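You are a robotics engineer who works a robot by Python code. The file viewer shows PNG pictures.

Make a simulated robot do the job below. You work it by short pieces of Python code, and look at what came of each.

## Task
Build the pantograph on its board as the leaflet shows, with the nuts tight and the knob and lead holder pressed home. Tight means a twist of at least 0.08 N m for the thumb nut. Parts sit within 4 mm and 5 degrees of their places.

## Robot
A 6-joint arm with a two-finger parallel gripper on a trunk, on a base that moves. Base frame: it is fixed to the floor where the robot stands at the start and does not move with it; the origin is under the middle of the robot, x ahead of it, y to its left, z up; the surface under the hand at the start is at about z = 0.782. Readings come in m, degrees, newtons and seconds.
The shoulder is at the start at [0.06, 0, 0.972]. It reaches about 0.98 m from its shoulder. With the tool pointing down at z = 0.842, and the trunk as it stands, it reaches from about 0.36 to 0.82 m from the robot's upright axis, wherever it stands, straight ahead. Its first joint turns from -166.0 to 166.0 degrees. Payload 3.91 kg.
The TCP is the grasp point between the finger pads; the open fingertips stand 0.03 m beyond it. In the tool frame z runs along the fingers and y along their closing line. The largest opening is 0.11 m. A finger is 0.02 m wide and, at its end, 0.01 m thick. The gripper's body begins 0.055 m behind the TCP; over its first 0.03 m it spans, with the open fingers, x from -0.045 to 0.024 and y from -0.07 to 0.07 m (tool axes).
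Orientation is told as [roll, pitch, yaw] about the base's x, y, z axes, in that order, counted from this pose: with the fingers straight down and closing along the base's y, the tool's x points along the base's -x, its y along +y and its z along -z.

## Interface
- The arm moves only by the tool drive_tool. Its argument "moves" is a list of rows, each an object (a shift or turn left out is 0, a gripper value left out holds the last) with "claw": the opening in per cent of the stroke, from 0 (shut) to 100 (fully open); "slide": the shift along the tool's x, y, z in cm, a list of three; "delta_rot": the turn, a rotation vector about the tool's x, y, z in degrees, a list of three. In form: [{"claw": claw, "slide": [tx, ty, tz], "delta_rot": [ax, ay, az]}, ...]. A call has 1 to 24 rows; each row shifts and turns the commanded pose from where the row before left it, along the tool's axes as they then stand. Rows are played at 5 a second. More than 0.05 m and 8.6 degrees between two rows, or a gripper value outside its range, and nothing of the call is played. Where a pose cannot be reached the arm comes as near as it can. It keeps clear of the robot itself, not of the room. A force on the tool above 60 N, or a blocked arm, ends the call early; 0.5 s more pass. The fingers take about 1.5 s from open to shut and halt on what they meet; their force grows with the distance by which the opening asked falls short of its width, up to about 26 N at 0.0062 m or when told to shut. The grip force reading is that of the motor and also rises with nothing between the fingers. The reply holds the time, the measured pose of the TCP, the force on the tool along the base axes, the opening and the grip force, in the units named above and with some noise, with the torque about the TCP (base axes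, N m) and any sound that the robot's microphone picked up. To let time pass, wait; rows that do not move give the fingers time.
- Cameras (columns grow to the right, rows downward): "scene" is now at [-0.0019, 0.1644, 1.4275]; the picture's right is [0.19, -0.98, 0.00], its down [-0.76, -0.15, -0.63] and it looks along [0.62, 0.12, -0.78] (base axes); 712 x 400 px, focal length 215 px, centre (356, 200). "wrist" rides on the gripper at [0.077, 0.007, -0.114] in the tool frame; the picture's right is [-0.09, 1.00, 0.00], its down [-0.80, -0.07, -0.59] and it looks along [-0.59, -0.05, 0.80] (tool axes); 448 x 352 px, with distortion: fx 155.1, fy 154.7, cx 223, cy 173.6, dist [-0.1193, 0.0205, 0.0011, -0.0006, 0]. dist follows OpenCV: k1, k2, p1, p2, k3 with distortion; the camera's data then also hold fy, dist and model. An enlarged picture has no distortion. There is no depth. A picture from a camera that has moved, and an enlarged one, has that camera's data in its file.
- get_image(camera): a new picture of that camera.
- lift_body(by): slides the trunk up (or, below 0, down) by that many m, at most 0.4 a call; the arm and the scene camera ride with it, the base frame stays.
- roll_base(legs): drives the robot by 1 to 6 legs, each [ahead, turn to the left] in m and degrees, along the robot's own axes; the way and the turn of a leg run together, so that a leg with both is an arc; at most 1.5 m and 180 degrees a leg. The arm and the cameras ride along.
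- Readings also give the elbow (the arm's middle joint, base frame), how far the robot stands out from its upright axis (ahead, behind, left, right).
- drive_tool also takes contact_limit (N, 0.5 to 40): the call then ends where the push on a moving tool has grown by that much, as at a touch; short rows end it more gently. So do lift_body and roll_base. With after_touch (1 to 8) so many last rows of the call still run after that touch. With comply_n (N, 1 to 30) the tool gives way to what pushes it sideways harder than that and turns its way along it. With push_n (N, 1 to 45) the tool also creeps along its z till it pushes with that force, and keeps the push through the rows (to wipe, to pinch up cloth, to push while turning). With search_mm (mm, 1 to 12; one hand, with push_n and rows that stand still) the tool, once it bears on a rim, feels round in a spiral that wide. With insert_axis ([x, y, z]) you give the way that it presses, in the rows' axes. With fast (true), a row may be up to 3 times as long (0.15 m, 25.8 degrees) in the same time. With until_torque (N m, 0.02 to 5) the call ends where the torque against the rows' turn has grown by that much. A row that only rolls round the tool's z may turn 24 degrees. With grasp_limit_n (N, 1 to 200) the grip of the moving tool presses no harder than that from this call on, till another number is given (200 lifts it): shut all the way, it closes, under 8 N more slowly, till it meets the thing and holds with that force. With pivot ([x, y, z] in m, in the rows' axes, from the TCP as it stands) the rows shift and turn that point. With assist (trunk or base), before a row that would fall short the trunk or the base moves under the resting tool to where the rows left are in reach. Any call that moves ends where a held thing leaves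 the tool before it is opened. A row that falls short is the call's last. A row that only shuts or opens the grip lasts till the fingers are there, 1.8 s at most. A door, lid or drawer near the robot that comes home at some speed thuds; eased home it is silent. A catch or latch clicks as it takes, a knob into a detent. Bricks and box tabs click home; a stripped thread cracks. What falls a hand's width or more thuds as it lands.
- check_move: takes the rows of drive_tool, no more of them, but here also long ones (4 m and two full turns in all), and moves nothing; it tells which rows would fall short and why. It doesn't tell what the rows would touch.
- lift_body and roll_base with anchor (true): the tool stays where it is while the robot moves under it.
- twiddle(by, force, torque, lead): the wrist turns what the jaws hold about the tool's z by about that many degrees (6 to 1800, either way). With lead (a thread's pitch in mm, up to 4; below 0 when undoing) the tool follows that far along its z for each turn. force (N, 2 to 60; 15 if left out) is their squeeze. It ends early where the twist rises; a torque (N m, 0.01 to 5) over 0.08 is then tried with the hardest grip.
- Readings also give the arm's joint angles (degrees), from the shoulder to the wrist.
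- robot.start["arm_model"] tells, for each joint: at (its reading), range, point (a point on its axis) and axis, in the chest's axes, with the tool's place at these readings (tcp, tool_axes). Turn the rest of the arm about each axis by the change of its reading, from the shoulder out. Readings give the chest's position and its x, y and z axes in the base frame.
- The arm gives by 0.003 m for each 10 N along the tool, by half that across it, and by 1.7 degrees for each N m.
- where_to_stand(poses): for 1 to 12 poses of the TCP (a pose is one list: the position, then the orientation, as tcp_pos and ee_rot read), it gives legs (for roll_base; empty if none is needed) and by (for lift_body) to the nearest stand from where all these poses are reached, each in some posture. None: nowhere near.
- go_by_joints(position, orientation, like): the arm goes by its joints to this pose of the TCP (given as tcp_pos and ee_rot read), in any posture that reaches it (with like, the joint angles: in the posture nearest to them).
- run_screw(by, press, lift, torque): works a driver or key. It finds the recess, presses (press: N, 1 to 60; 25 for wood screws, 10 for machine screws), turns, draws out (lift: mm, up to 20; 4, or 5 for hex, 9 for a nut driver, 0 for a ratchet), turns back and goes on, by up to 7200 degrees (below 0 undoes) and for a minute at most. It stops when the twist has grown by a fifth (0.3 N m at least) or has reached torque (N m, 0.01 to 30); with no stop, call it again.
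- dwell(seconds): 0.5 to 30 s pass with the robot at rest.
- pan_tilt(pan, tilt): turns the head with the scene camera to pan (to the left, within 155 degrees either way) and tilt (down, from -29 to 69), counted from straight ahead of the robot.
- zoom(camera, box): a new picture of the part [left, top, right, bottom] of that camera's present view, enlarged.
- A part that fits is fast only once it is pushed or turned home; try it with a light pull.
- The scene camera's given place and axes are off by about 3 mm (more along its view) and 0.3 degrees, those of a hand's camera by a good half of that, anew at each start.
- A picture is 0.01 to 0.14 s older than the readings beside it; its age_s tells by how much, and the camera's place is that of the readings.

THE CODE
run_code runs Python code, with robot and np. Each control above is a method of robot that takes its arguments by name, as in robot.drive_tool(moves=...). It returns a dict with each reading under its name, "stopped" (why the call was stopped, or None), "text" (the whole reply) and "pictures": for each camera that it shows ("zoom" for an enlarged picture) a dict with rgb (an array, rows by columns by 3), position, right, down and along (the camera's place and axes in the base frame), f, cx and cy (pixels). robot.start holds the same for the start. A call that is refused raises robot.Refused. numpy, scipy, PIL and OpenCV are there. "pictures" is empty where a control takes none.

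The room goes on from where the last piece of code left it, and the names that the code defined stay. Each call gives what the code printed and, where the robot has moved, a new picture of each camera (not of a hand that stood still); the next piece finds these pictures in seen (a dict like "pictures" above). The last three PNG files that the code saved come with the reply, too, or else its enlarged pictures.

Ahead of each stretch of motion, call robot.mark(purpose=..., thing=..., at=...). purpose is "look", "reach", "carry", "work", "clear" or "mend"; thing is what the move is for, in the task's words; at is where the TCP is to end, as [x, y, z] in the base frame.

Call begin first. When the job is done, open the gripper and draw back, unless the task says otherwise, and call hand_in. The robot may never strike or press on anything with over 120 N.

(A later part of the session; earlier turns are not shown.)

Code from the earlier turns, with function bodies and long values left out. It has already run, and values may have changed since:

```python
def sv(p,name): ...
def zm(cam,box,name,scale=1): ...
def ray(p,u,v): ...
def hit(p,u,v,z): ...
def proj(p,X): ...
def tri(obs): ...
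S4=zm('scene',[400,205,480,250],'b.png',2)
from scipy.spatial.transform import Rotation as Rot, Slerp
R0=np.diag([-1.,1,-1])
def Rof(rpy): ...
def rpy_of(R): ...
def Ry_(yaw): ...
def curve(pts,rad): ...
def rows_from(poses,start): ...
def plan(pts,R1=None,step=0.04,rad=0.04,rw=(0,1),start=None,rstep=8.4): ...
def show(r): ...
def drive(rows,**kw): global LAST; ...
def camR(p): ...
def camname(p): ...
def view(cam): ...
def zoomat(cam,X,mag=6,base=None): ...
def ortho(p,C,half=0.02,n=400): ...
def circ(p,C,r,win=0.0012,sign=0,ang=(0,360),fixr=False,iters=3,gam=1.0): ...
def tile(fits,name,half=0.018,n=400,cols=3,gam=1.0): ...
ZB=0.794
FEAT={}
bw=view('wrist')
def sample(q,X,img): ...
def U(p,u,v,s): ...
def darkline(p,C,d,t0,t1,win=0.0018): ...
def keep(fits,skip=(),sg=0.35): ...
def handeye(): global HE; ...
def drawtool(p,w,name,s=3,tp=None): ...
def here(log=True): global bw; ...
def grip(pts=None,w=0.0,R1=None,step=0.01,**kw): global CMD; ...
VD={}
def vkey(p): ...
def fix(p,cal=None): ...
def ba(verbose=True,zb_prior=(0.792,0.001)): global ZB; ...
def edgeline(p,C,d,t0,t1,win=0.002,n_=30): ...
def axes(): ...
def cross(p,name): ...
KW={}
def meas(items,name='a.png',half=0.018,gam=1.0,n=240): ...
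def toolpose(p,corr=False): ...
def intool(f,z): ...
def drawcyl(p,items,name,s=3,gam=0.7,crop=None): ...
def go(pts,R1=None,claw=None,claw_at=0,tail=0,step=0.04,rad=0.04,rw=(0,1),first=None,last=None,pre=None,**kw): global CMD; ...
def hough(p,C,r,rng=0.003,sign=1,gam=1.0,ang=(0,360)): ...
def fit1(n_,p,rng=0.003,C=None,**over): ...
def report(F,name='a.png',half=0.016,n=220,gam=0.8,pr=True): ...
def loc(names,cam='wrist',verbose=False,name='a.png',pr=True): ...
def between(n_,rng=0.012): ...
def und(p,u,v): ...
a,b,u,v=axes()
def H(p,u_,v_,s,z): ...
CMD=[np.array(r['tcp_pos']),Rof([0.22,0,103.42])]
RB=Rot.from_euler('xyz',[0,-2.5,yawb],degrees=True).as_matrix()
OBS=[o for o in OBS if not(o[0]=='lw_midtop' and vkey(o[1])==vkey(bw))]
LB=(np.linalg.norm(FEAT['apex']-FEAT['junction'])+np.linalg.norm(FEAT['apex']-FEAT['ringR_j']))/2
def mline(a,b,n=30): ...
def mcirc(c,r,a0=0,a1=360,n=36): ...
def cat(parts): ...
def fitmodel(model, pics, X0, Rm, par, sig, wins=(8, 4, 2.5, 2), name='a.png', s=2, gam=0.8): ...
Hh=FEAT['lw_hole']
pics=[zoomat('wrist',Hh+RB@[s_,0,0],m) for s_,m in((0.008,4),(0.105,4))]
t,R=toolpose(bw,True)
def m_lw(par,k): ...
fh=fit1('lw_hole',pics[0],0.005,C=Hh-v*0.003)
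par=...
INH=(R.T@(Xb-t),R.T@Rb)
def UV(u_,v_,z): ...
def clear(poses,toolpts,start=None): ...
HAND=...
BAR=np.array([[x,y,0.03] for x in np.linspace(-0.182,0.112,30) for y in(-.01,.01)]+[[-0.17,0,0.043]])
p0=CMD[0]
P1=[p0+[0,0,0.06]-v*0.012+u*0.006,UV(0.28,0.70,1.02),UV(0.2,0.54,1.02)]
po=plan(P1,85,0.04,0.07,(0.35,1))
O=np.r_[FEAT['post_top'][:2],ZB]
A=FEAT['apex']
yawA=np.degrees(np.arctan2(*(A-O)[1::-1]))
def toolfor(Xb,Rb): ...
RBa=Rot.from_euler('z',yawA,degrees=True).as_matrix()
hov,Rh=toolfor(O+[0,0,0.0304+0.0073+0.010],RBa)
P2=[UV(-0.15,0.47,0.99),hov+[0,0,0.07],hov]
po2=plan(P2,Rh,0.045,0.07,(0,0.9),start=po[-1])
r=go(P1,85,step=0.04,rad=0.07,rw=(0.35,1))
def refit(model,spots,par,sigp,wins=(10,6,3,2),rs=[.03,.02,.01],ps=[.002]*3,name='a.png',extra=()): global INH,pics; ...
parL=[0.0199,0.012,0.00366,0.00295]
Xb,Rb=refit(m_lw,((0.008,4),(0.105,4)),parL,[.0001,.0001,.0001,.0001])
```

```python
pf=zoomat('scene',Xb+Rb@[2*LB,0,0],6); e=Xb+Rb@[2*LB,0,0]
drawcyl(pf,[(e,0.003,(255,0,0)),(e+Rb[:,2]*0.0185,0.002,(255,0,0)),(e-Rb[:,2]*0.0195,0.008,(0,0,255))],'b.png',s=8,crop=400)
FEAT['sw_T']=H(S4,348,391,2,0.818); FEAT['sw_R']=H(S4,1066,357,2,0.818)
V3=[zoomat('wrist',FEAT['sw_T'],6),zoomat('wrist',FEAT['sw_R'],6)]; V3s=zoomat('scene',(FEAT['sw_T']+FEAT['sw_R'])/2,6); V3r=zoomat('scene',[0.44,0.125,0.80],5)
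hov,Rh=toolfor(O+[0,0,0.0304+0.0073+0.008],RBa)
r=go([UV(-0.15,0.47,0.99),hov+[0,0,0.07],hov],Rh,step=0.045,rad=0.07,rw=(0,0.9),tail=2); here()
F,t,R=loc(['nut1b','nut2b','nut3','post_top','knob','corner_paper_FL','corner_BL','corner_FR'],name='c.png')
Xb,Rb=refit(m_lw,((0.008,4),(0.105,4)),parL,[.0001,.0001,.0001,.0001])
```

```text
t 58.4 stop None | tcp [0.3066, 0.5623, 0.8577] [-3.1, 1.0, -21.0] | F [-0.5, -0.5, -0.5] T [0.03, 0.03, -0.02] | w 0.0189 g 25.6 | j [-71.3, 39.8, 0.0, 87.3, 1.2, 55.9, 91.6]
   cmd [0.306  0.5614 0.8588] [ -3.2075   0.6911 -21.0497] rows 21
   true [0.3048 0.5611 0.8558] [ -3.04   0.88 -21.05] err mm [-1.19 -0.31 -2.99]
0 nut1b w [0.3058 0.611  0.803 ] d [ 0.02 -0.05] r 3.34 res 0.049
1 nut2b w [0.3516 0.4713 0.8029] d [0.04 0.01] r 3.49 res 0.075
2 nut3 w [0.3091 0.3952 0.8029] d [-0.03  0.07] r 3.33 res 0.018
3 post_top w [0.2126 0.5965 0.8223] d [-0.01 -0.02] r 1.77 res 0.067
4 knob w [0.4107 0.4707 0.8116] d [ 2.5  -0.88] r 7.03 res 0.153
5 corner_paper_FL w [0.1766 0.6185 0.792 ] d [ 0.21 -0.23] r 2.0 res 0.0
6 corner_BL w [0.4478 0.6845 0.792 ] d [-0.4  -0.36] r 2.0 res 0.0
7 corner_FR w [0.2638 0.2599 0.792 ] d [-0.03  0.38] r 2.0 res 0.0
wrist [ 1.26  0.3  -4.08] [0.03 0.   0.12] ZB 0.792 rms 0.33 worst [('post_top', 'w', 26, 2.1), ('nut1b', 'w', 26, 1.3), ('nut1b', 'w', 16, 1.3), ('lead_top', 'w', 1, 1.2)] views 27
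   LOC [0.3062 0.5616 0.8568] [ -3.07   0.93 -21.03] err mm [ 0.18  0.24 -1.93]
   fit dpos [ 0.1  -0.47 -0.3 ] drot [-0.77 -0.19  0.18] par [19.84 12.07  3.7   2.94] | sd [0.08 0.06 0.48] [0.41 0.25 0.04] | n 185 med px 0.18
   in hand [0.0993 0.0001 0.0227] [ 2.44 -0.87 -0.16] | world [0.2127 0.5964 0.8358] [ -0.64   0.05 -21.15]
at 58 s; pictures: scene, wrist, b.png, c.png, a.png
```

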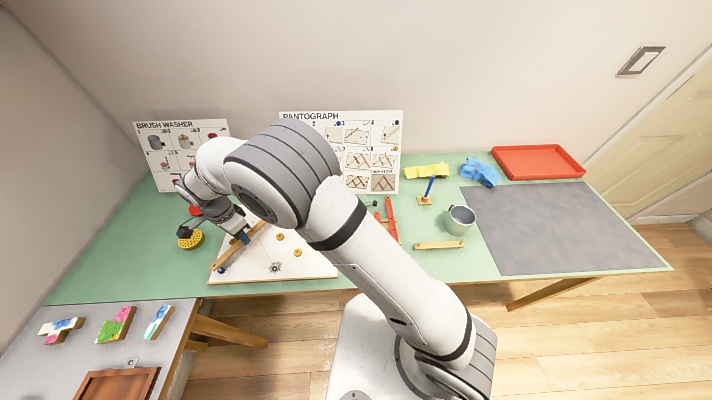

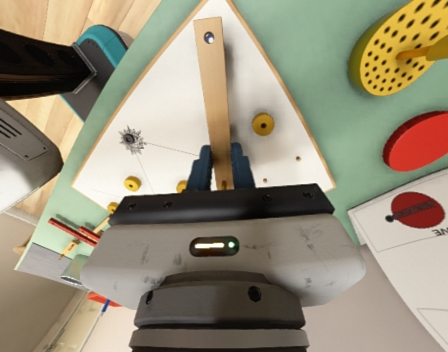

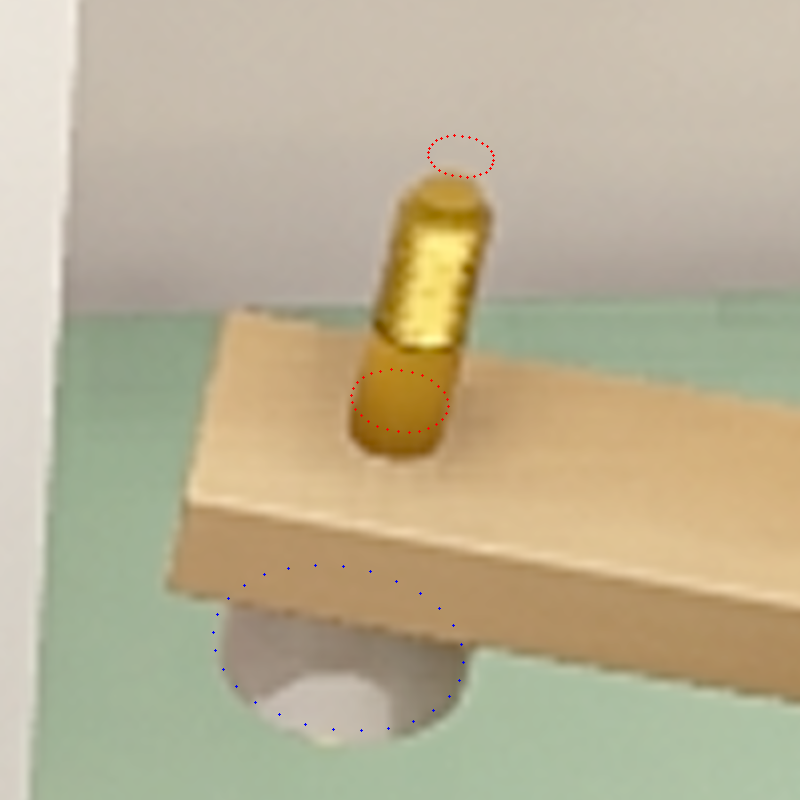

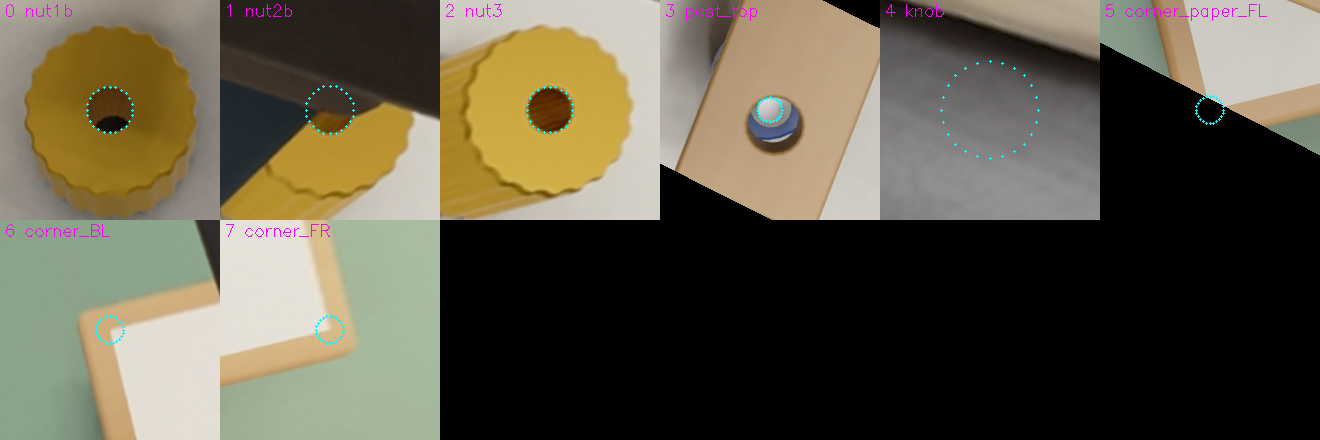

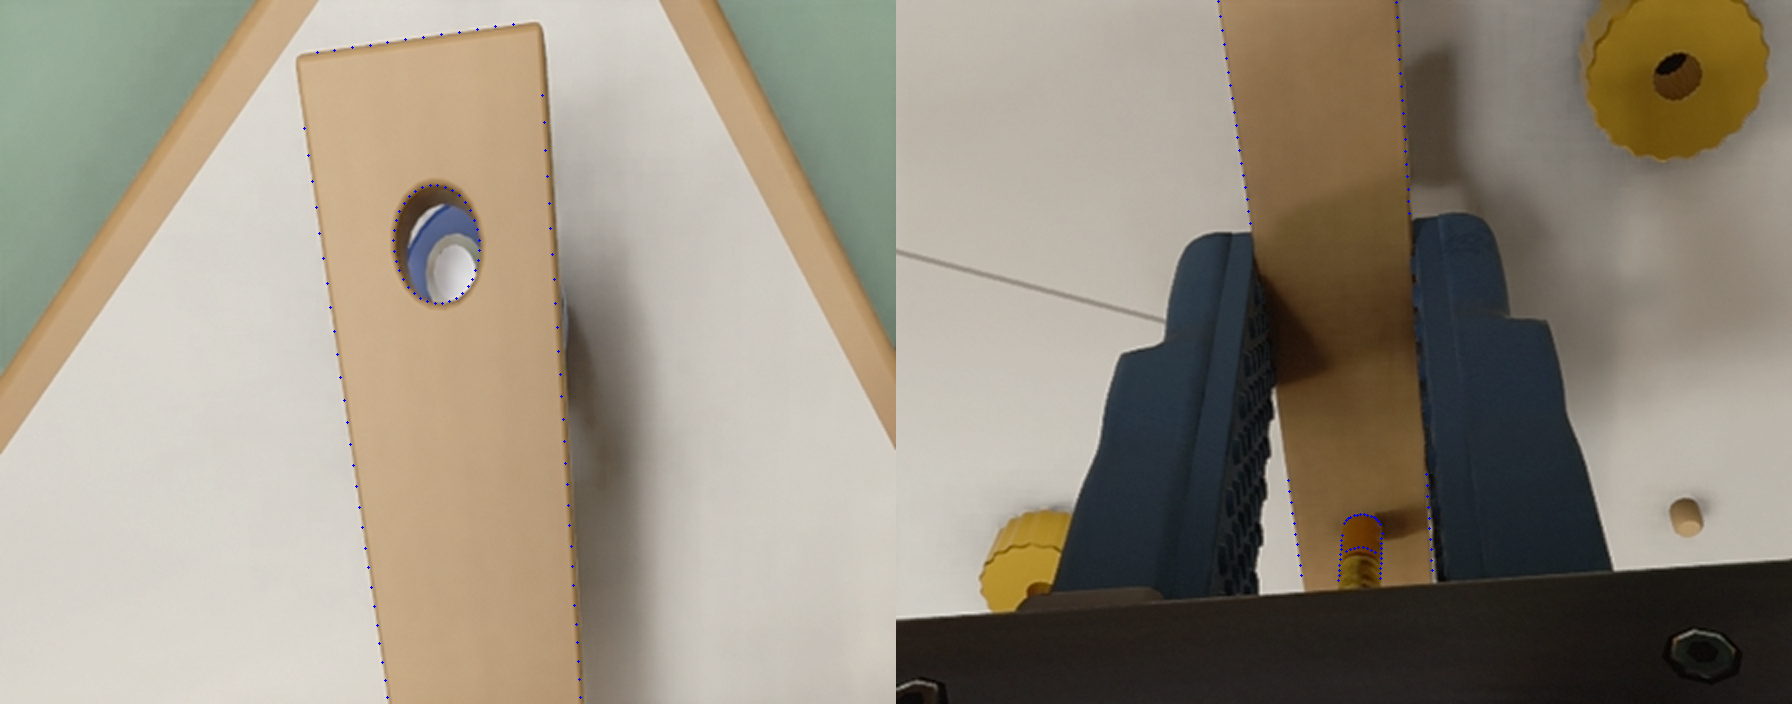

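```python
def drop(*names): OBS[:]=[o for o in OBS if not(o[0] in names and vkey(o[1])==vkey(bw))]
drop('nut2b','knob'); ba(verbose=False)
def goposes(poses,tail=1,**kw):
    global CMD
    rows=rows_from(poses,CMD)+[{'slide':[0,0,0]} for _ in range(tail)]
    r=drive(rows,**kw); CMD=list(poses[-1])
    if r['stopped']:
        k=np.argmin([abs(q[2]-r['tcp_pos'][2]) for q,_ in poses]); CMD=[np.r_[poses[k][0][:2],r['tcp_pos'][2]],poses[k][1]]
    print('   cmd',CMD[0],rpy_of(CMD[1])); return r
def about(piv,rv,d,base=None):
    p,R=base or CMD; Q=Rot.from_rotvec(rv,degrees=True).as_matrix(); return piv+Q@(p-piv)+d,Q@R
piv=CMD[0]+CMD[1]@INH[0]; rv=Rb[:,1]*(-0.35)+np.array([0,0,-0.2])
poses=[about(piv,rv*f,[0,0,-dz]) for dz,f in[(.002,0),(.006,0),(.010,0),(.014,.5),(.018,1),(.021,1),(.0235,1),(.025,1)]]
r=goposes(poses,contact_limit=4); here()
F,t,R=loc(['nut1b','nut3','post_top','corner_BL','corner_FR'],name='c.png')
Xb,Rb=refit(m_lw,((0.008,4),(0.105,4)),parL,[.0001,.0001,.0001,.0001])
```

```text
wrist [ 1.27  0.3  -4.07] [ 0.03 -0.    0.12] ZB 0.792 rms 0.32 worst [('post_top', 'w', 26, 2.0), ('nut1b', 'w', 26, 1.5), ('nut1b', 'w', 16, 1.2), ('lead_top', 'w', 1, 1.2)] views 27
t 60.4 stop None | tcp [0.3042, 0.5618, 0.8338] [-3.2, 0.0, -21.0] | F [-0.2, 0.0, 0.6] T [-0.04, -0.2, 0.03] | w 0.0189 g 25.6 | j [-71.7, 41.7, 0.0, 87.9, 0.1, 53.6, 92.6]
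   cmd [0.3057 0.5611 0.8344] [ -3.2075   0.3411 -21.2458]
   true [0.306  0.5626 0.8334] [ -3.19  -0.19 -20.89] err mm [ 0.26  1.51 -0.93]
0 nut1b w [0.3058 0.6113 0.8028] d [-0.03  0.03] r 3.37 res 0.049
1 nut3 w [0.3092 0.3951 0.8028] d [ 0.01 -0.05] r 3.32 res 0.034
2 post_top w [0.2126 0.5966 0.8223] d [ 0. -0.] r 2.01 res 0.016
3 corner_BL w [0.4486 0.6851 0.7919] d [0.44 0.38] r 2.0 res 0.0
4 corner_FR w [0.2639 0.2596 0.7919] d [0.06 0.04] r 2.0 res 0.0
wrist [ 1.26  0.36 -4.09] [ 0.04 -0.01  0.13] ZB 0.792 rms 0.4 worst [('post_top', 'w', 26, 4.8), ('nut1b', 'w', 26, 1.7), ('lead_top', 'w', 1, 1.2), ('knob', 'w', 10, 1.1)] views 28
   LOC [0.3048 0.5621 0.8339] [ -3.18  -0.14 -20.95] err mm [-0.92  1.   -0.47]
   fit dpos [0.52 0.33 2.57] drot [-0.22  1.4  -0.12] par [20.04 11.99  3.49  2.95] | sd [0.08 0.05 0.44] [0.39 0.22 0.03] | n 175 med px 0.14
   in hand [0.0989 0.0004 0.0201] [ 2.22  0.53 -0.23] | world [0.2123 0.5968 0.8136] [ -0.96   0.38 -21.21]
at 60 s; pictures: scene, wrist, c.png, a.png
```

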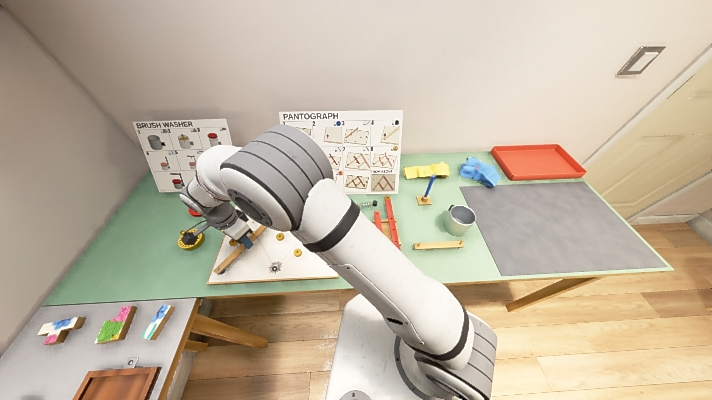

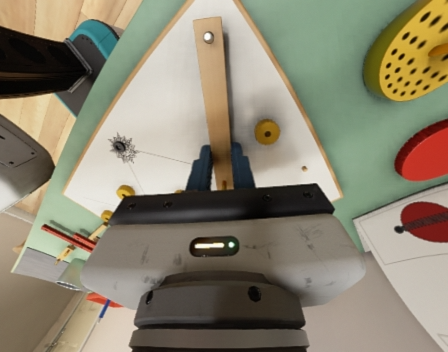

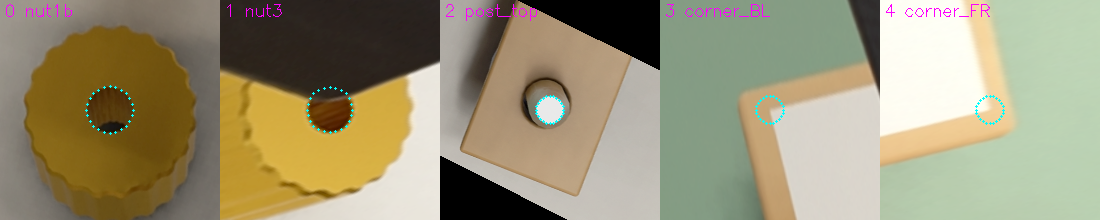

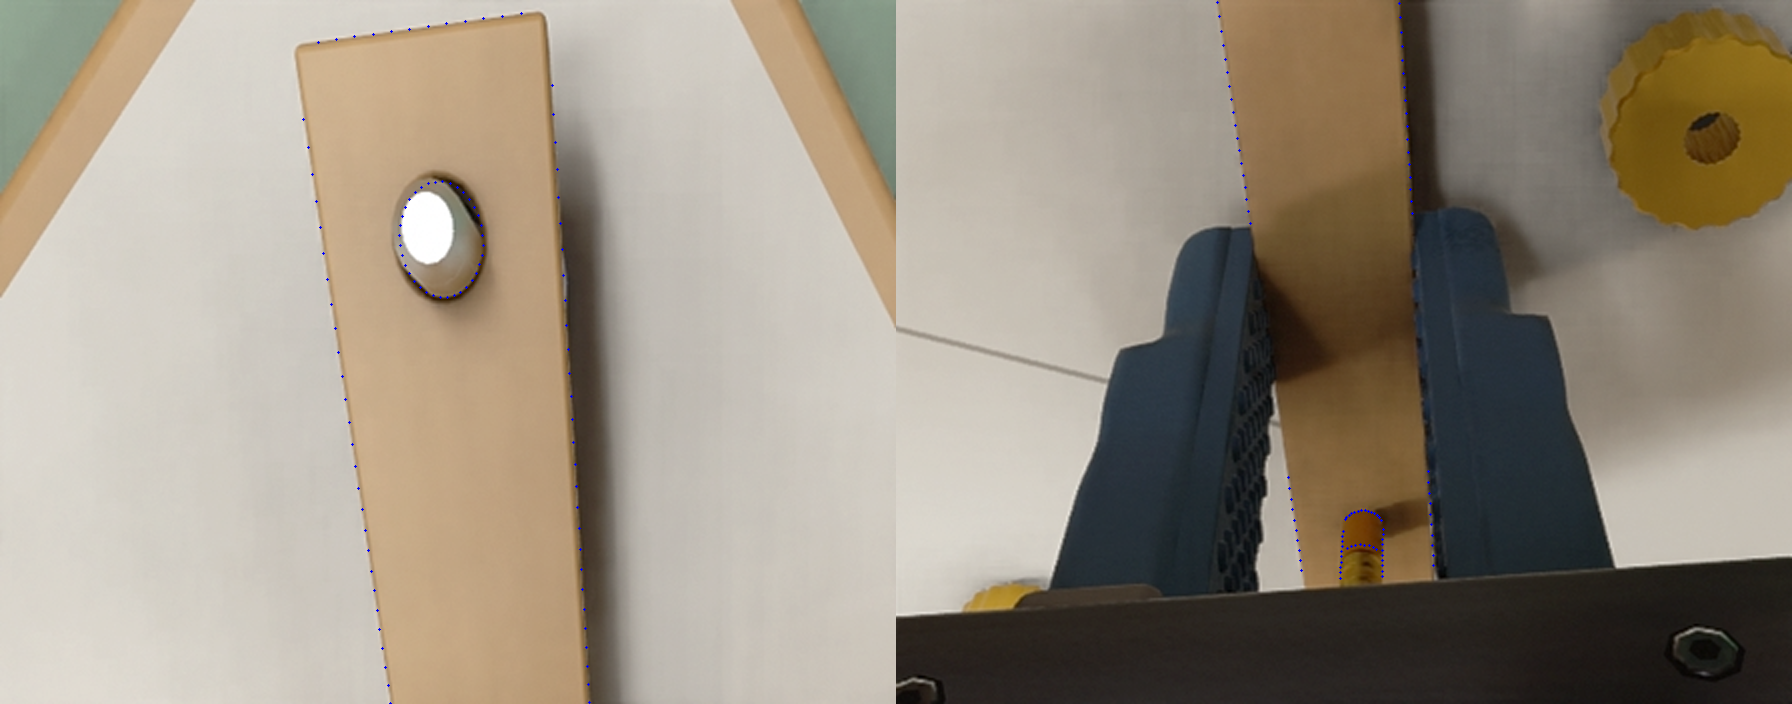

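```python
vs_=list(dict.fromkeys(vkey(o[1]) for o in OBS)); OBS=[o for o in OBS if not(o[0]=='post_top' and vkey(o[1])==vs_[-2])]; drop('nut3'); ba(verbose=['post_top','knob'])
robot.mark(purpose='clear',thing='long wooden bar',at=list(CMD[0]))
grip(w=0.035)
N=FEAT['knob']; p0=CMD[0]
robot.mark(purpose='reach',thing='knob',at=[N[0],N[1],0.827])
r=go([np.r_[p0[:2],0.878],np.r_[N[:2],0.878],np.r_[N[:2],0.85]],-21,step=0.025,rad=0.018,rw=(0.2,0.85),tail=1); here()
F,t,R=loc(['nut1b','nut2b','nut3','nut4c','knob','ringR_j','corner_BL','corner_FR'],verbose=['knob'])
Sp=zoomat('scene',A,6); Wp=zoomat('wrist',A+[0,0,0.015],6)
it=[(A+[0,0,.0195],0.003,(255,0,0)),(A+[0,0,.038],0.002,(255,0,0)),(A+[0,0,.004],0.0125,(0,0,255))]
drawcyl(Sp,it,'b.png',s=8,crop=400); drawcyl(Wp,it,'c.png',s=2);
```

```text
wrist [ 1.25  0.35 -4.1 ] [ 0.04 -0.    0.13] ZB 0.792 rms 0.27 worst [('lead_top', 'w', 1, 1.2), ('knob', 'w', 10, 1.1), ('blue', 'w', 5, 1.0), ('ringR_j', 'w', 19, 0.9)] views 28
  knob [0.4083 0.4716 0.8116] h 19.62
  post_top [0.2127 0.5966 0.8223] h 30.38
t 61.2 stop None | tcp [0.3044, 0.5619, 0.8335] [-3.5, 0.2, -21.4] | F [0.8, 0.3, -0.5] T [-0.03, 0.0, 0.02] | w 0.035 g 0.1 | j [-71.5, 41.9, 0.0, 87.7, 0.6, 53.9, 92.6]
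t 63.7 stop None | tcp [0.406, 0.4716, 0.8494] [-0.2, 0.0, -21.0] | F [0.1, -0.6, -1.0] T [-0.03, 0.0, 0.02] | w 0.035 g 0.0 | j [-58.7, 34.5, 0.0, 98.6, 0.0, 47.2, 79.7]
   cmd [0.4083 0.4716 0.85  ] [  0.   0. -21.] rows 11
   true [0.4058 0.4712 0.8488] [ -0.34   0.13 -21.06] err mm [-2.47 -0.34 -1.21]
nut1b out of view
0 nut2b w [0.3516 0.4712 0.8029] d [ 0.   -0.01] r 3.35 res 0.034
1 nut3 w [0.3091 0.3951 0.8028] d [-0.01  0.01] r 3.34 res 0.049
2 nut4c w [0.3392 0.3088 0.8029] d [0.01 0.01] r 3.33 res 0.033
3 knob w [0.4081 0.4718 0.8116] d [-0.16  0.21] r 6.77 res 0.129
4 ringR_j w [0.3751 0.3973 0.792 ] d [-0.11  0.03] r 2.0 res 0.024
5 corner_BL w [0.4482 0.6848 0.792 ] d [-0.06 -0.07] r 2.0 res 0.0
6 corner_FR w [0.2637 0.2595 0.7919] d [-0.12  0.  ] r 2.0 res 0.0
wrist [ 1.29  0.35 -4.11] [ 0.03 -0.01  0.13] ZB 0.7919 rms 0.28 worst [('lead_top', 'w', 1, 1.2), ('knob', 'w', 10, 1.1), ('blue', 'w', 5, 0.9), ('nut4c', 'w', 28, 0.9)] views 29
  knob [0.4083 0.4715 0.8116] h 19.61
   LOC [0.4064 0.4718 0.8494] [ -0.33   0.08 -21.05] err mm [-1.91  0.27 -0.58]
at 64 s; pictures: scene, wrist, a.png, b.png, c.png
```

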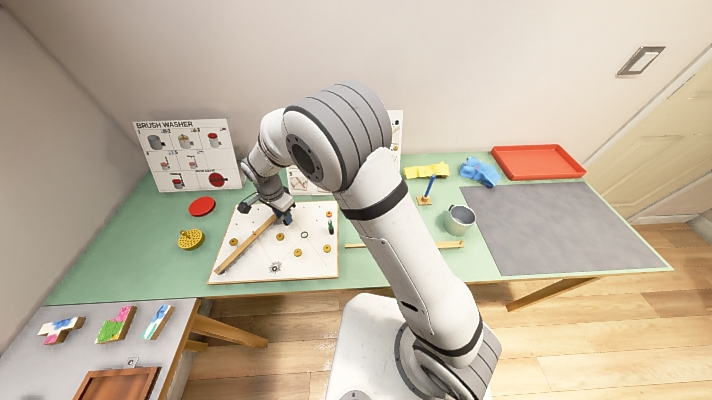

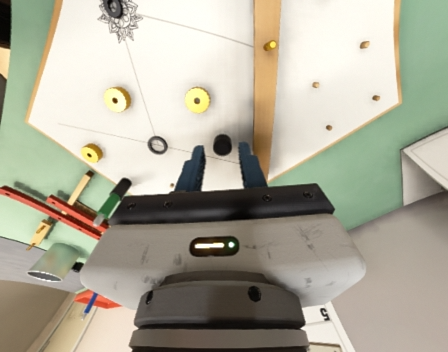

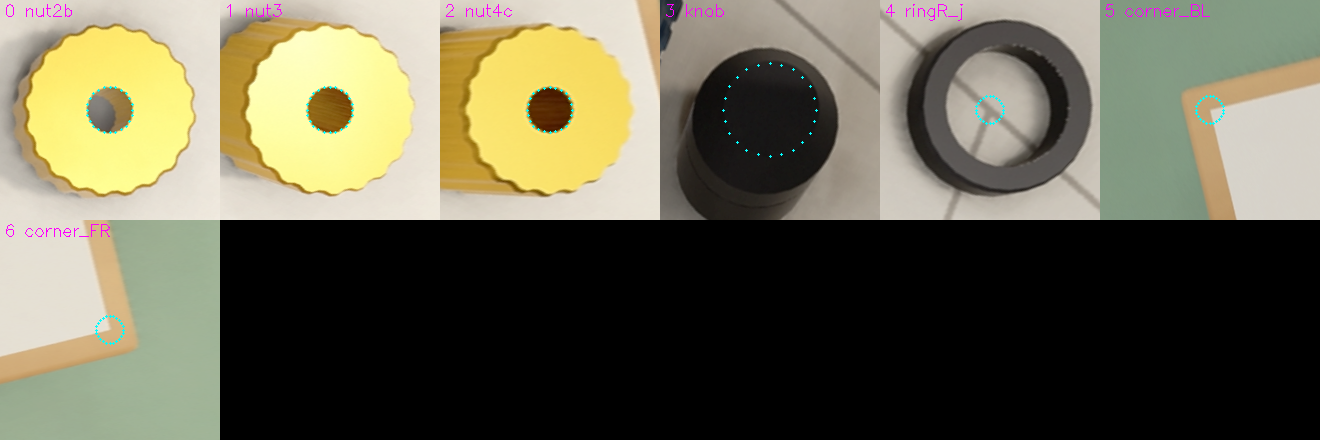

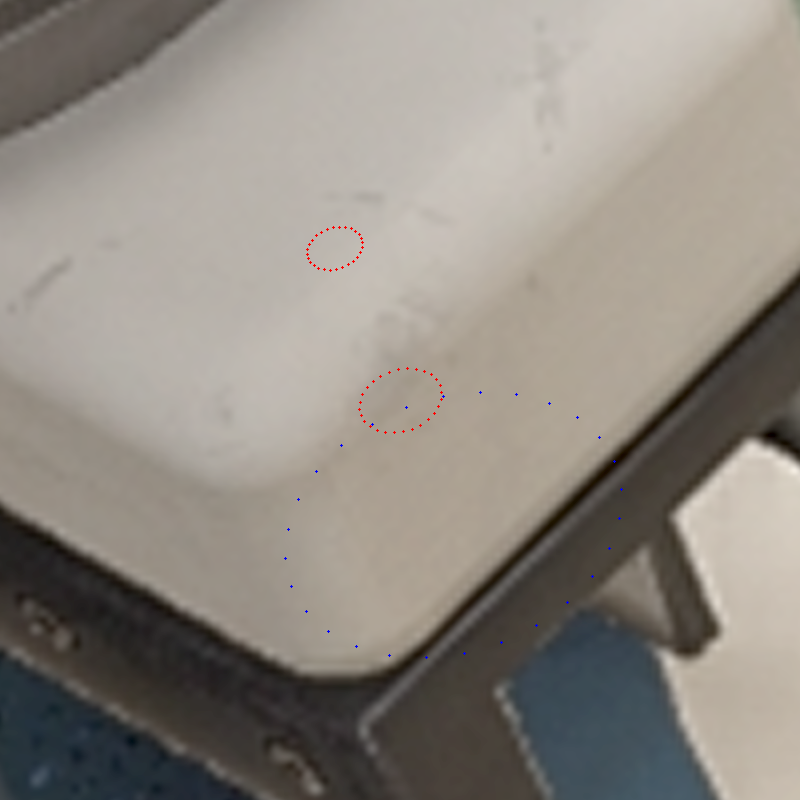

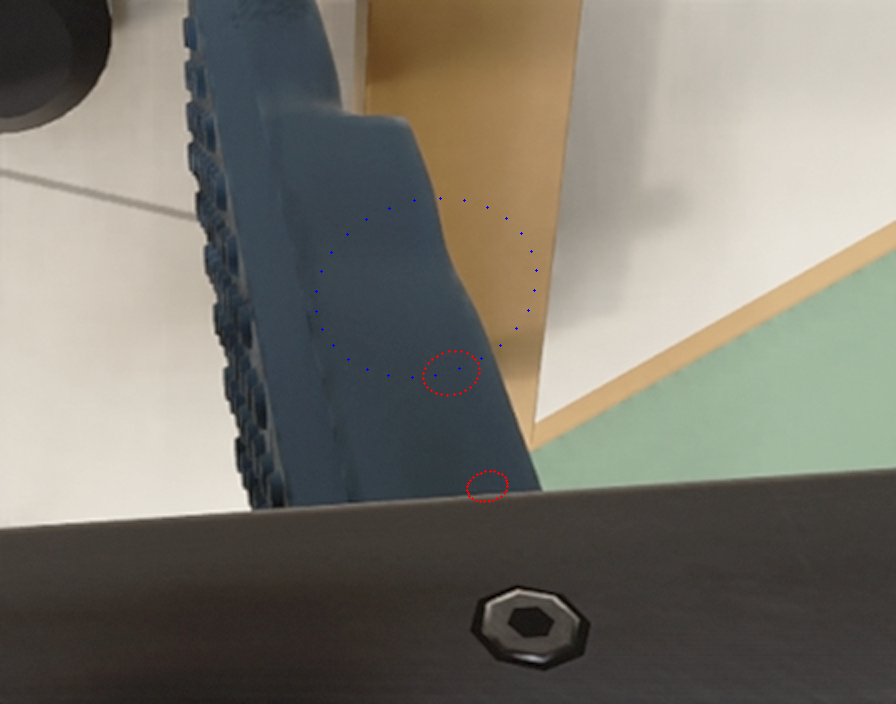

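```python
for k,n_ in(('studJ','junction'),('studA','apex')): FEAT[k]=FEAT[n_]+[0,0,0.038]; KW[k]=dict(r=0.002,sign=0)
f=fit1('studJ',zoomat('wrist',FEAT['studJ'],6)); report([f],'d.png'); keep([f])
def m_knob(par,k):
    r1,h1,r0=par
    return cat([mcirc([0,0,h1],r1,-65,65,30),mcirc([0,0,0],r0,115,245,30)])
RZ=lambda y:Rot.from_euler('z',y,degrees=True).as_matrix()
K0=np.r_[FEAT['knob'][:2],ZB]
Xk,Rk,parK=fitmodel(m_knob,[zoomat('wrist',K0,6)],K0,RZ(-21),[0.0107,0.0165,0.011],[.0002,.0002,1e-5]+[1e-4]*3+[.001,.002,.001],gam=0.6,name='b.png')
e=(t-CMD[0]); tgt=np.r_[Xk[:2]-0.6*e[:2],0.827]
r=go([tgt+[0,0,0.016],tgt],step=0.008,rad=0.004,tail=1); here()
Xk2,Rk,_=fitmodel(m_knob,[zoomat('wrist',K0,6)],K0,RZ(-21),parK,[.003,.003,1e-5]+[1e-4]*3+[1e-5]*3,wins=(14,8,4,2),gam=0.6,name='b.png')
assert np.linalg.norm(Xk2-Xk)<0.003
r=grip(); here()
F,t,R=loc(['nut2b','nut3','nut4c','ringR_j','corner_BL','corner_FR','studJ'],verbose=['studJ','junction'],pr=False,name='c.png')
Xk2,Rk,_=fitmodel(m_knob,[zoomat('wrist',K0,6)],K0,RZ(-21),parK,[.003,.003,1e-5]+[1e-4]*3+[1e-5]*3,wins=(10,6,4,2),gam=0.6,name='a.png')
INH=(R.T@(Xk2-t),R.T@Rk); print(INH[0])
```

```text
0 studJ w [0.3377 0.5476 0.8299] d [-0.97  0.03] r 2.02 res 0.008
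   fit dpos [0.06 0.05 0.  ] drot [-0.  0. -0.] par [10.89 15.58 10.95] | sd [0.12 0.03 0.01] [0.01 0.01 0.01] | n 60 med px 0.1
t 64.8 stop None | tcp [0.4084, 0.4702, 0.8256] [-0.2, 0.0, -21.0] | F [0.0, -0.4, -0.4] T [0.02, 0.02, 0.01] | w 0.035 g 0.2 | j [-58.5, 36.6, 0.0, 99.2, 0.0, 44.5, 79.5]
   cmd [0.4095 0.4714 0.827 ] [  0.   0. -21.] rows 5
   true [0.4074 0.4709 0.8257] [ -0.3    0.07 -21.11] err mm [-2.05 -0.5  -1.34]
   fit dpos [-1.04 -0.43 -0.  ] drot [ 0. -0. -0.] par [10.89 15.58 10.95] | sd [0.03 0.03 0.01] [0.01 0.01 0.01] | n 60 med px 0.19
t 65.6 stop None | tcp [0.4085, 0.4703, 0.8254] [-0.2, 0.0, -21.0] | F [-0.3, 0.1, 0.6] T [0.01, 0.02, 0.01] | w 0.0209 g 26.1 | j [-58.5, 36.7, 0.0, 99.2, 0.0, 44.5, 79.5]
   true [0.4075 0.471  0.8255] [ -0.3    0.07 -21.11] err mm [-1.95 -0.4  -1.53]
wrist [ 1.3   0.38 -4.12] [ 0.04 -0.    0.13] ZB 0.7919 rms 0.28 worst [('lead_top', 'w', 1, 1.2), ('knob', 'w', 10, 1.1), ('ringR_j', 'w', 28, 1.0), ('blue', 'w', 5, 0.9)] views 30
  junction [0.3386 0.5475 0.7919] h -0.0
  studJ [0.3376 0.5475 0.8301] h 38.14
   LOC [0.4083 0.4712 0.8261] [ -0.28   0.05 -21.07] err mm [-1.16 -0.24 -0.91]
   fit dpos [ 0.1  -0.47  0.  ] drot [-0.  0. -0.] par [10.89 15.59 10.96] | sd [0.02 0.03 0.01] [0.01 0.01 0.01] | n 60 med px 0.11
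[0.0001 0.     0.0341]
at 66 s; pictures: scene, wrist, b.png, c.png, a.png
```

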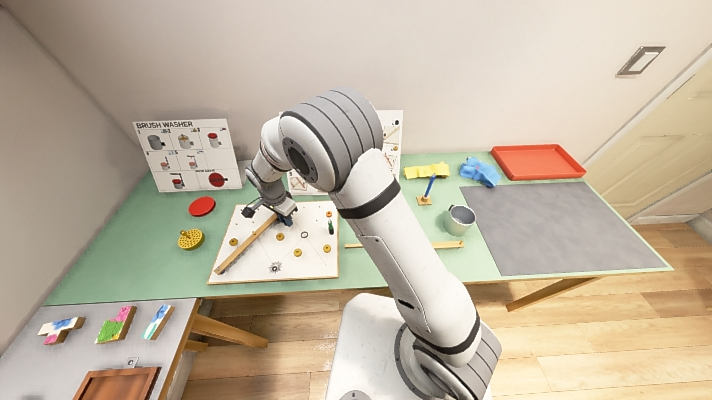

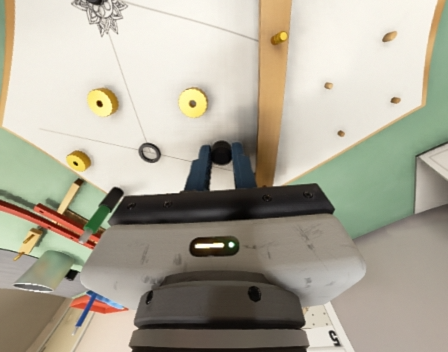

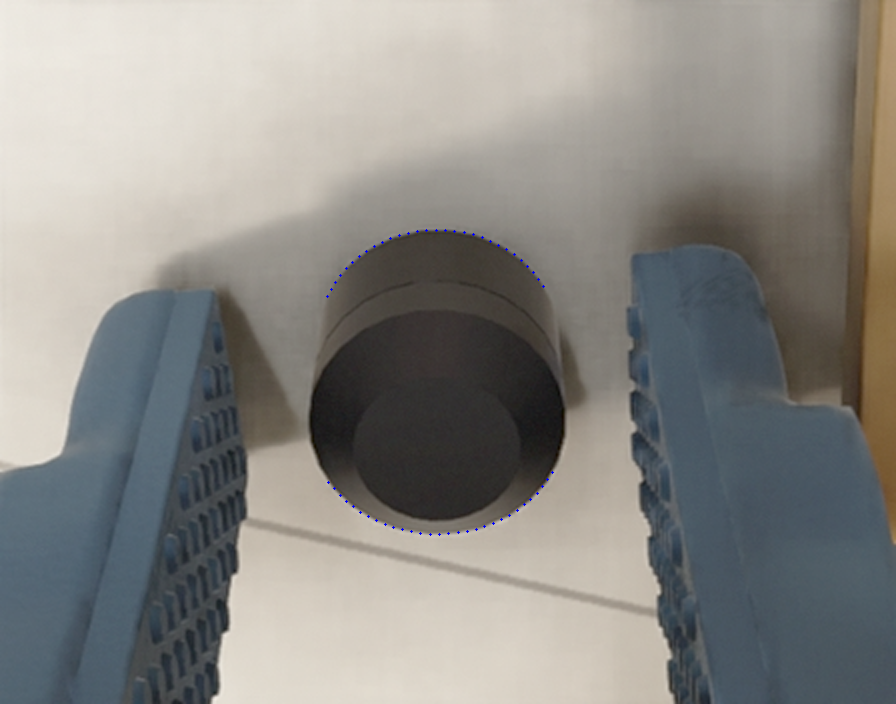

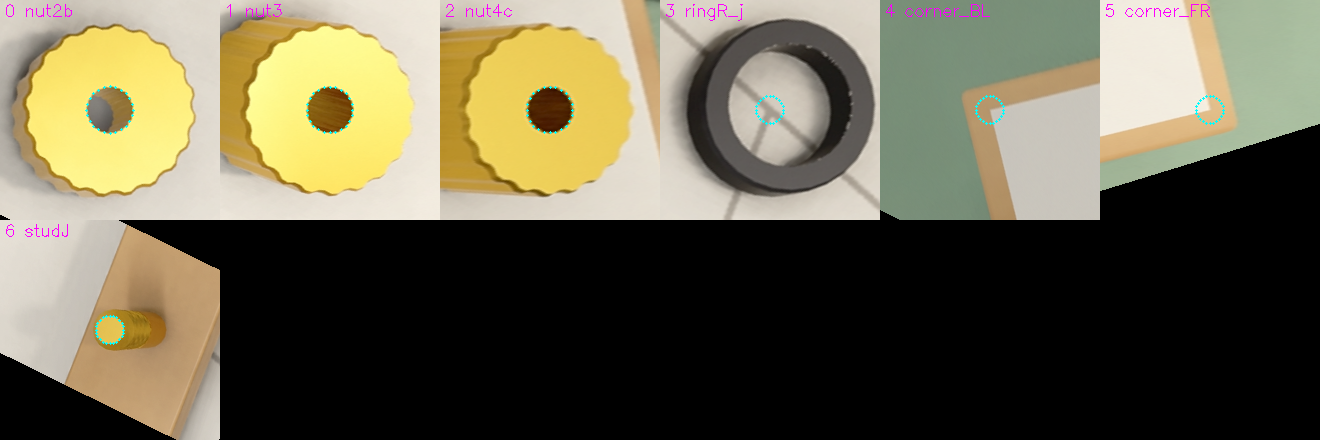

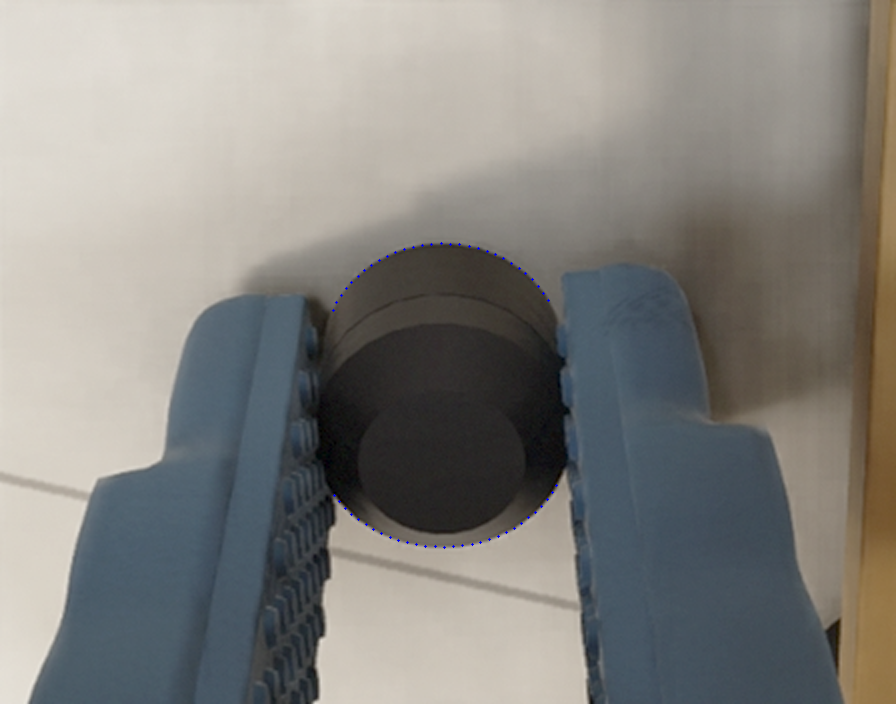

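```python
O=FEAT['post_top']; hov=O+[0,0,0.005]-Ry_(-21)@INH[0]
robot.mark(purpose='carry',thing='knob',at=list(hov))
p0=CMD[0]
r=go([np.r_[p0[:2],0.888],np.r_[hov[:2],0.888],hov],step=0.03,rad=0.025,tail=2); here()
F,t,R=loc(['nut1b','corner_paper_FL','corner_FR','nut3','corner_BL'],name='c.png')
Xk,Rk=refit(m_knob,((0,6),),parK,[1e-5]*3,rs=[1e-4]*3,ps=[.001,.001,1e-5]); print('offset mm',(FEAT['post_top']-Xk)*1e3)
```

```text
t 68.5 stop None | tcp [0.2122, 0.5982, 0.8615] [-0.1, 0.0, -21.1] | F [-1.5, -0.7, -0.2] T [0.03, -0.01, 0.02] | w 0.0209 g 26.3 | j [-81.3, 39.9, 0.0, 86.4, 0.0, 53.8, 102.3]
   cmd [0.2127 0.5965 0.8615] [  0.   0. -21.] rows 14
   true [0.2109 0.5983 0.8605] [ -0.17  -0.08 -21.04] err mm [-1.78  1.81 -0.92]
corner_FR no fit
corner_BL no fit
0 nut1b w [0.3033 0.6102 0.8027] d [-2.46 -1.18] r 2.85 res 0.148
1 corner_paper_FL w [0.1782 0.6182 0.7919] d [ 1.85 -0.66] r 2.0 res 0.0
2 nut3 w [0.3068 0.3948 0.8028] d [-2.27 -0.3 ] r 3.27 res 0.117
wrist [ 1.3   0.38 -4.13] [ 0.04 -0.    0.13] ZB 0.7919 rms 0.28 worst [('lead_top', 'w', 1, 1.2), ('knob', 'w', 10, 1.1), ('ringR_j', 'w', 28, 1.0), ('blue', 'w', 5, 0.9)] views 31
   LOC [0.2112 0.5983 0.8606] [ -0.17  -0.08 -21.04] err mm [-1.52  1.81 -0.86]
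   fit dpos [0.01 0.02 0.  ] drot [-0.  0. -0.] par [10.9  15.59 10.96] | sd [0.03 0.03 0.01] [0.01 0.01 0.01] | n 59 med px 0.21
   in hand [0.0001 0.     0.0341] [ 0.28 -0.05  0.07] | world [0.2112 0.5983 0.8265] [  0.12  -0.13 -20.97]
offset mm [ 1.4702 -1.7013 -4.1444]
at 69 s; pictures: scene, wrist, c.png, a.png
```

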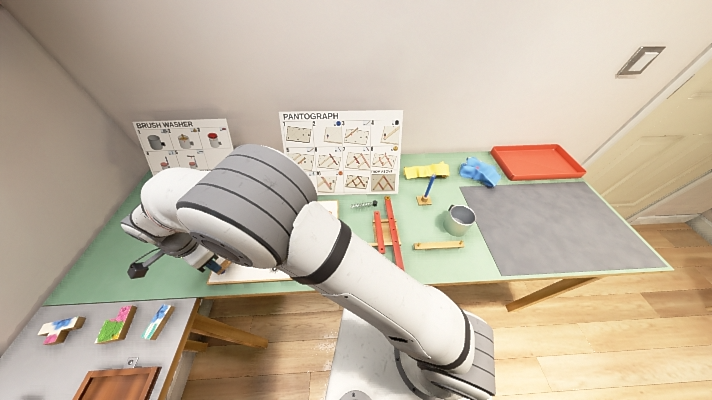

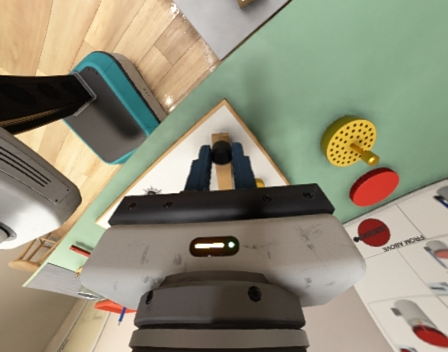

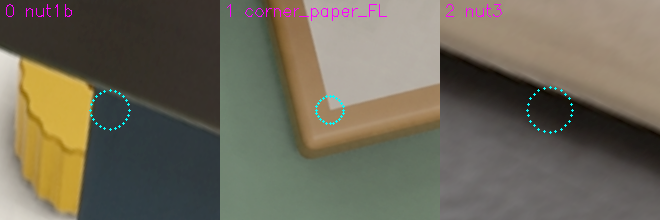

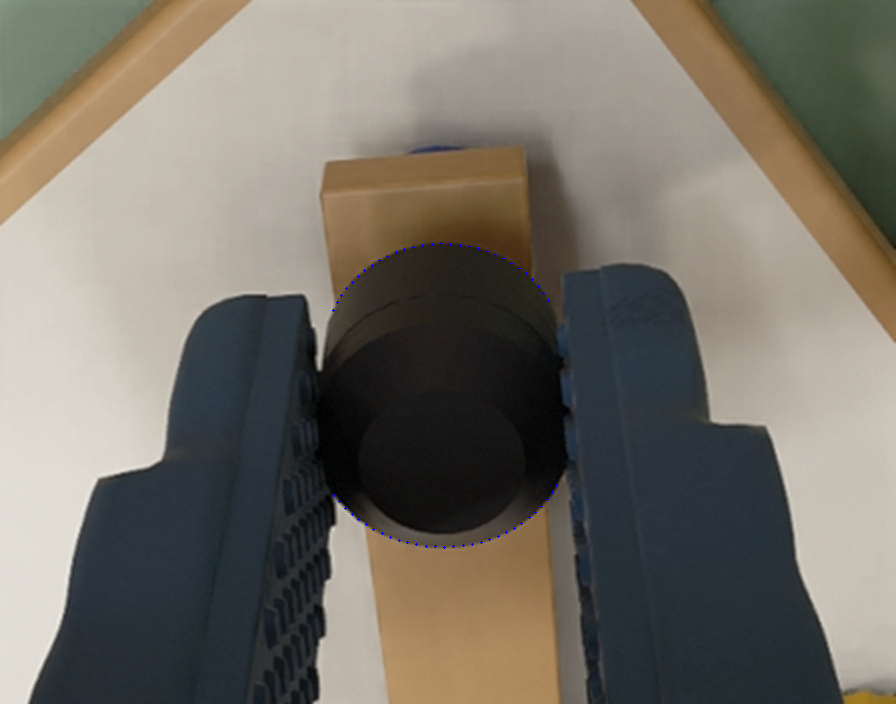

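```python
def visible(X,p,w=0.025):
    t,R=toolpose(p,True); q=fix(p); c=R.T@(q['position']-t); Y=(np.atleast_2d(X)-t)@R; ok=np.ones(len(Y),bool)
    for f in np.linspace(0.02,1,120):
        Z=c+(Y-c)*f
        ok&=~((Z[:,0]<0.027)&(Z[:,0]>-0.03)&(np.abs(Z[:,1])<0.06)&(Z[:,2]<-0.053))
        ok&=~((np.abs(Z[:,0])<0.016)&(np.abs(Z[:,1])<w/2+0.022)&(Z[:,2]<0.037)&(Z[:,2]>-0.06))
    Xc=(np.atleast_2d(X)-q['position'])@camR(q); ok&=(Xc[:,2]>0)&(np.abs(Xc[:,0]/Xc[:,2])<1.7)&(np.abs(Xc[:,1]/Xc[:,2])<1.25)
    return ok
def edgeloc(names,name='c.png',npic=4):
    cs=[FEAT[k] for k in('corner_paper_FL','corner_FR','corner_BR','corner_BL')]
    Pm,Tm=cat([mline(cs[i]+0.01*(cs[(i+1)%4]-cs[i]),cs[(i+1)%4]-0.01*(cs[(i+1)%4]-cs[i]),110) for i in range(4)]); ok=visible(Pm,bw); Pm,Tm=Pm[ok],Tm[ok]
    X0=fix(bw)['position']; from scipy.cluster.vq import kmeans2
    D=(Pm-X0)/np.linalg.norm(Pm-X0,axis=1)[:,None]; cen,_=kmeans2(D,npic,minit='++',seed=1)
    ps=[zoomat('wrist',Pm[(D@c).argmax()],4,bw) for c in cen]
    Xn,Rn,_=fitmodel(lambda par,k:(Pm-X0,Tm),ps,X0,np.eye(3),[],[.001]*3+[.0012]*3,wins=(6,4,2.5,2),name=name,s=1)
    drop(*names)
    for n_ in names: OBS.append((n_,ps[0],*proj(fix(ps[0]),Xn+Rn@(FEAT[n_]-X0)),0.6))
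    ba(verbose=False); t,R=toolpose(bw,True); print('   LOC',t,rpy_of(R).round(2),'err mm',((t-CMD[0])*1e3).round(2)); return t,R
drop('corner_paper_FL'); VD.pop(vkey(bw),None)
t,R=edgeloc(['corner_paper_FL','post_top','nut1b','nut3','corner_BL'])
off=FEAT['post_top']-(t+R@INH[0]); print('offset mm',off*1e3)
```

```text
fit dpos [-0.26 -0.05 -0.05] drot [-0.01  0.    0.03] par [] | sd [0.29 0.24 0.98] [0.07 0.07 0.02] | n 190 med px 0.0
wrist [ 1.3   0.38 -4.13] [ 0.04 -0.    0.13] ZB 0.7919 rms 0.27 worst [('lead_top', 'w', 1, 1.2), ('knob', 'w', 10, 1.1), ('ringR_j', 'w', 28, 1.0), ('blue', 'w', 5, 0.9)] views 31
   LOC [0.2112 0.5983 0.8606] [ -0.16  -0.08 -21.06] err mm [-1.54  1.83 -0.88]
offset mm [ 1.4987 -1.7259 -4.1236]
at 69 s; pictures: c.png
```

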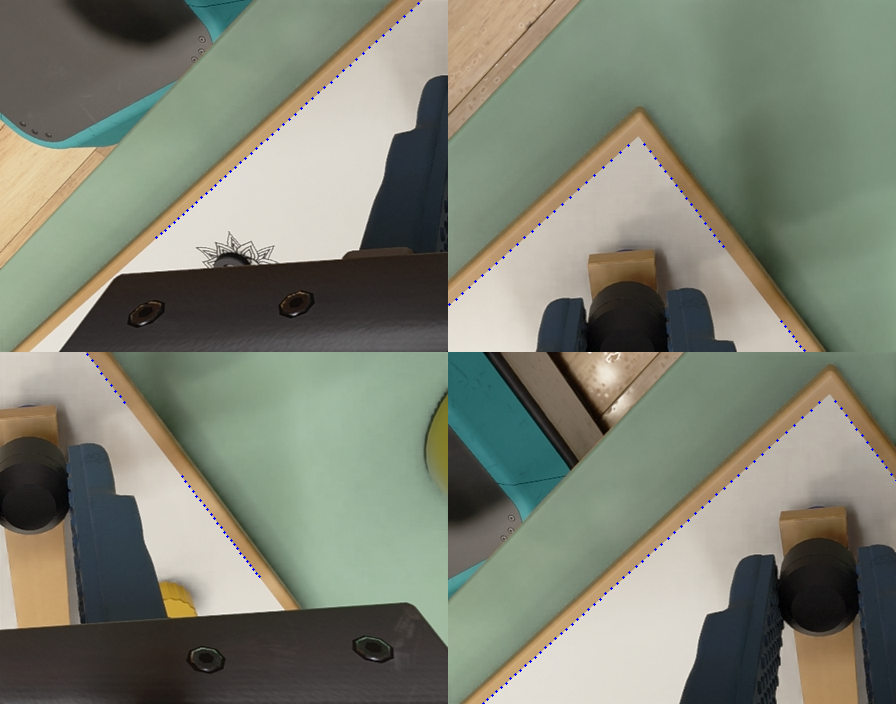

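```python
r=go([CMD[0]+np.r_[0.75*off[:2],-0.0025]],step=0.003,tail=2); here()
t,R=edgeloc(['corner_paper_FL','post_top','nut1b','nut3','corner_BL'])
off=FEAT['post_top']-(t+R@INH[0]); print('offset mm',off*1e3)
```

```text
t 69.4 stop None | tcp [0.2133, 0.597, 0.8596] [-0.2, 0.0, -21.1] | F [-0.5, 0.7, -0.1] T [0.0, 0.03, 0.01] | w 0.0209 g 25.5 | j [-81.0, 39.8, 0.0, 86.9, 0.0, 53.5, 102.1]
   cmd [0.2138 0.5952 0.859 ] [  0.   0. -21.] rows 4
   true [0.2134 0.5966 0.8604] [ -0.23  -0.04 -21.11] err mm [-0.47  1.34  1.44]
   fit dpos [0.32 0.17 0.05] drot [ 0.01 -0.01 -0.03] par [] | sd [0.28 0.24 0.98] [0.07 0.07 0.02] | n 203 med px 0.0
wrist [ 1.3   0.38 -4.12] [ 0.04 -0.    0.13] ZB 0.7919 rms 0.27 worst [('lead_top', 'w', 1, 1.2), ('knob', 'w', 10, 1.1), ('ringR_j', 'w', 28, 1.0), ('blue', 'w', 5, 0.9)] views 32
   LOC [0.2131 0.5964 0.8604] [ -0.24  -0.03 -21.09] err mm [-0.75  1.2   1.39]
offset mm [-0.3531  0.227  -3.8928]
at 69 s; pictures: scene, wrist, c.png
```

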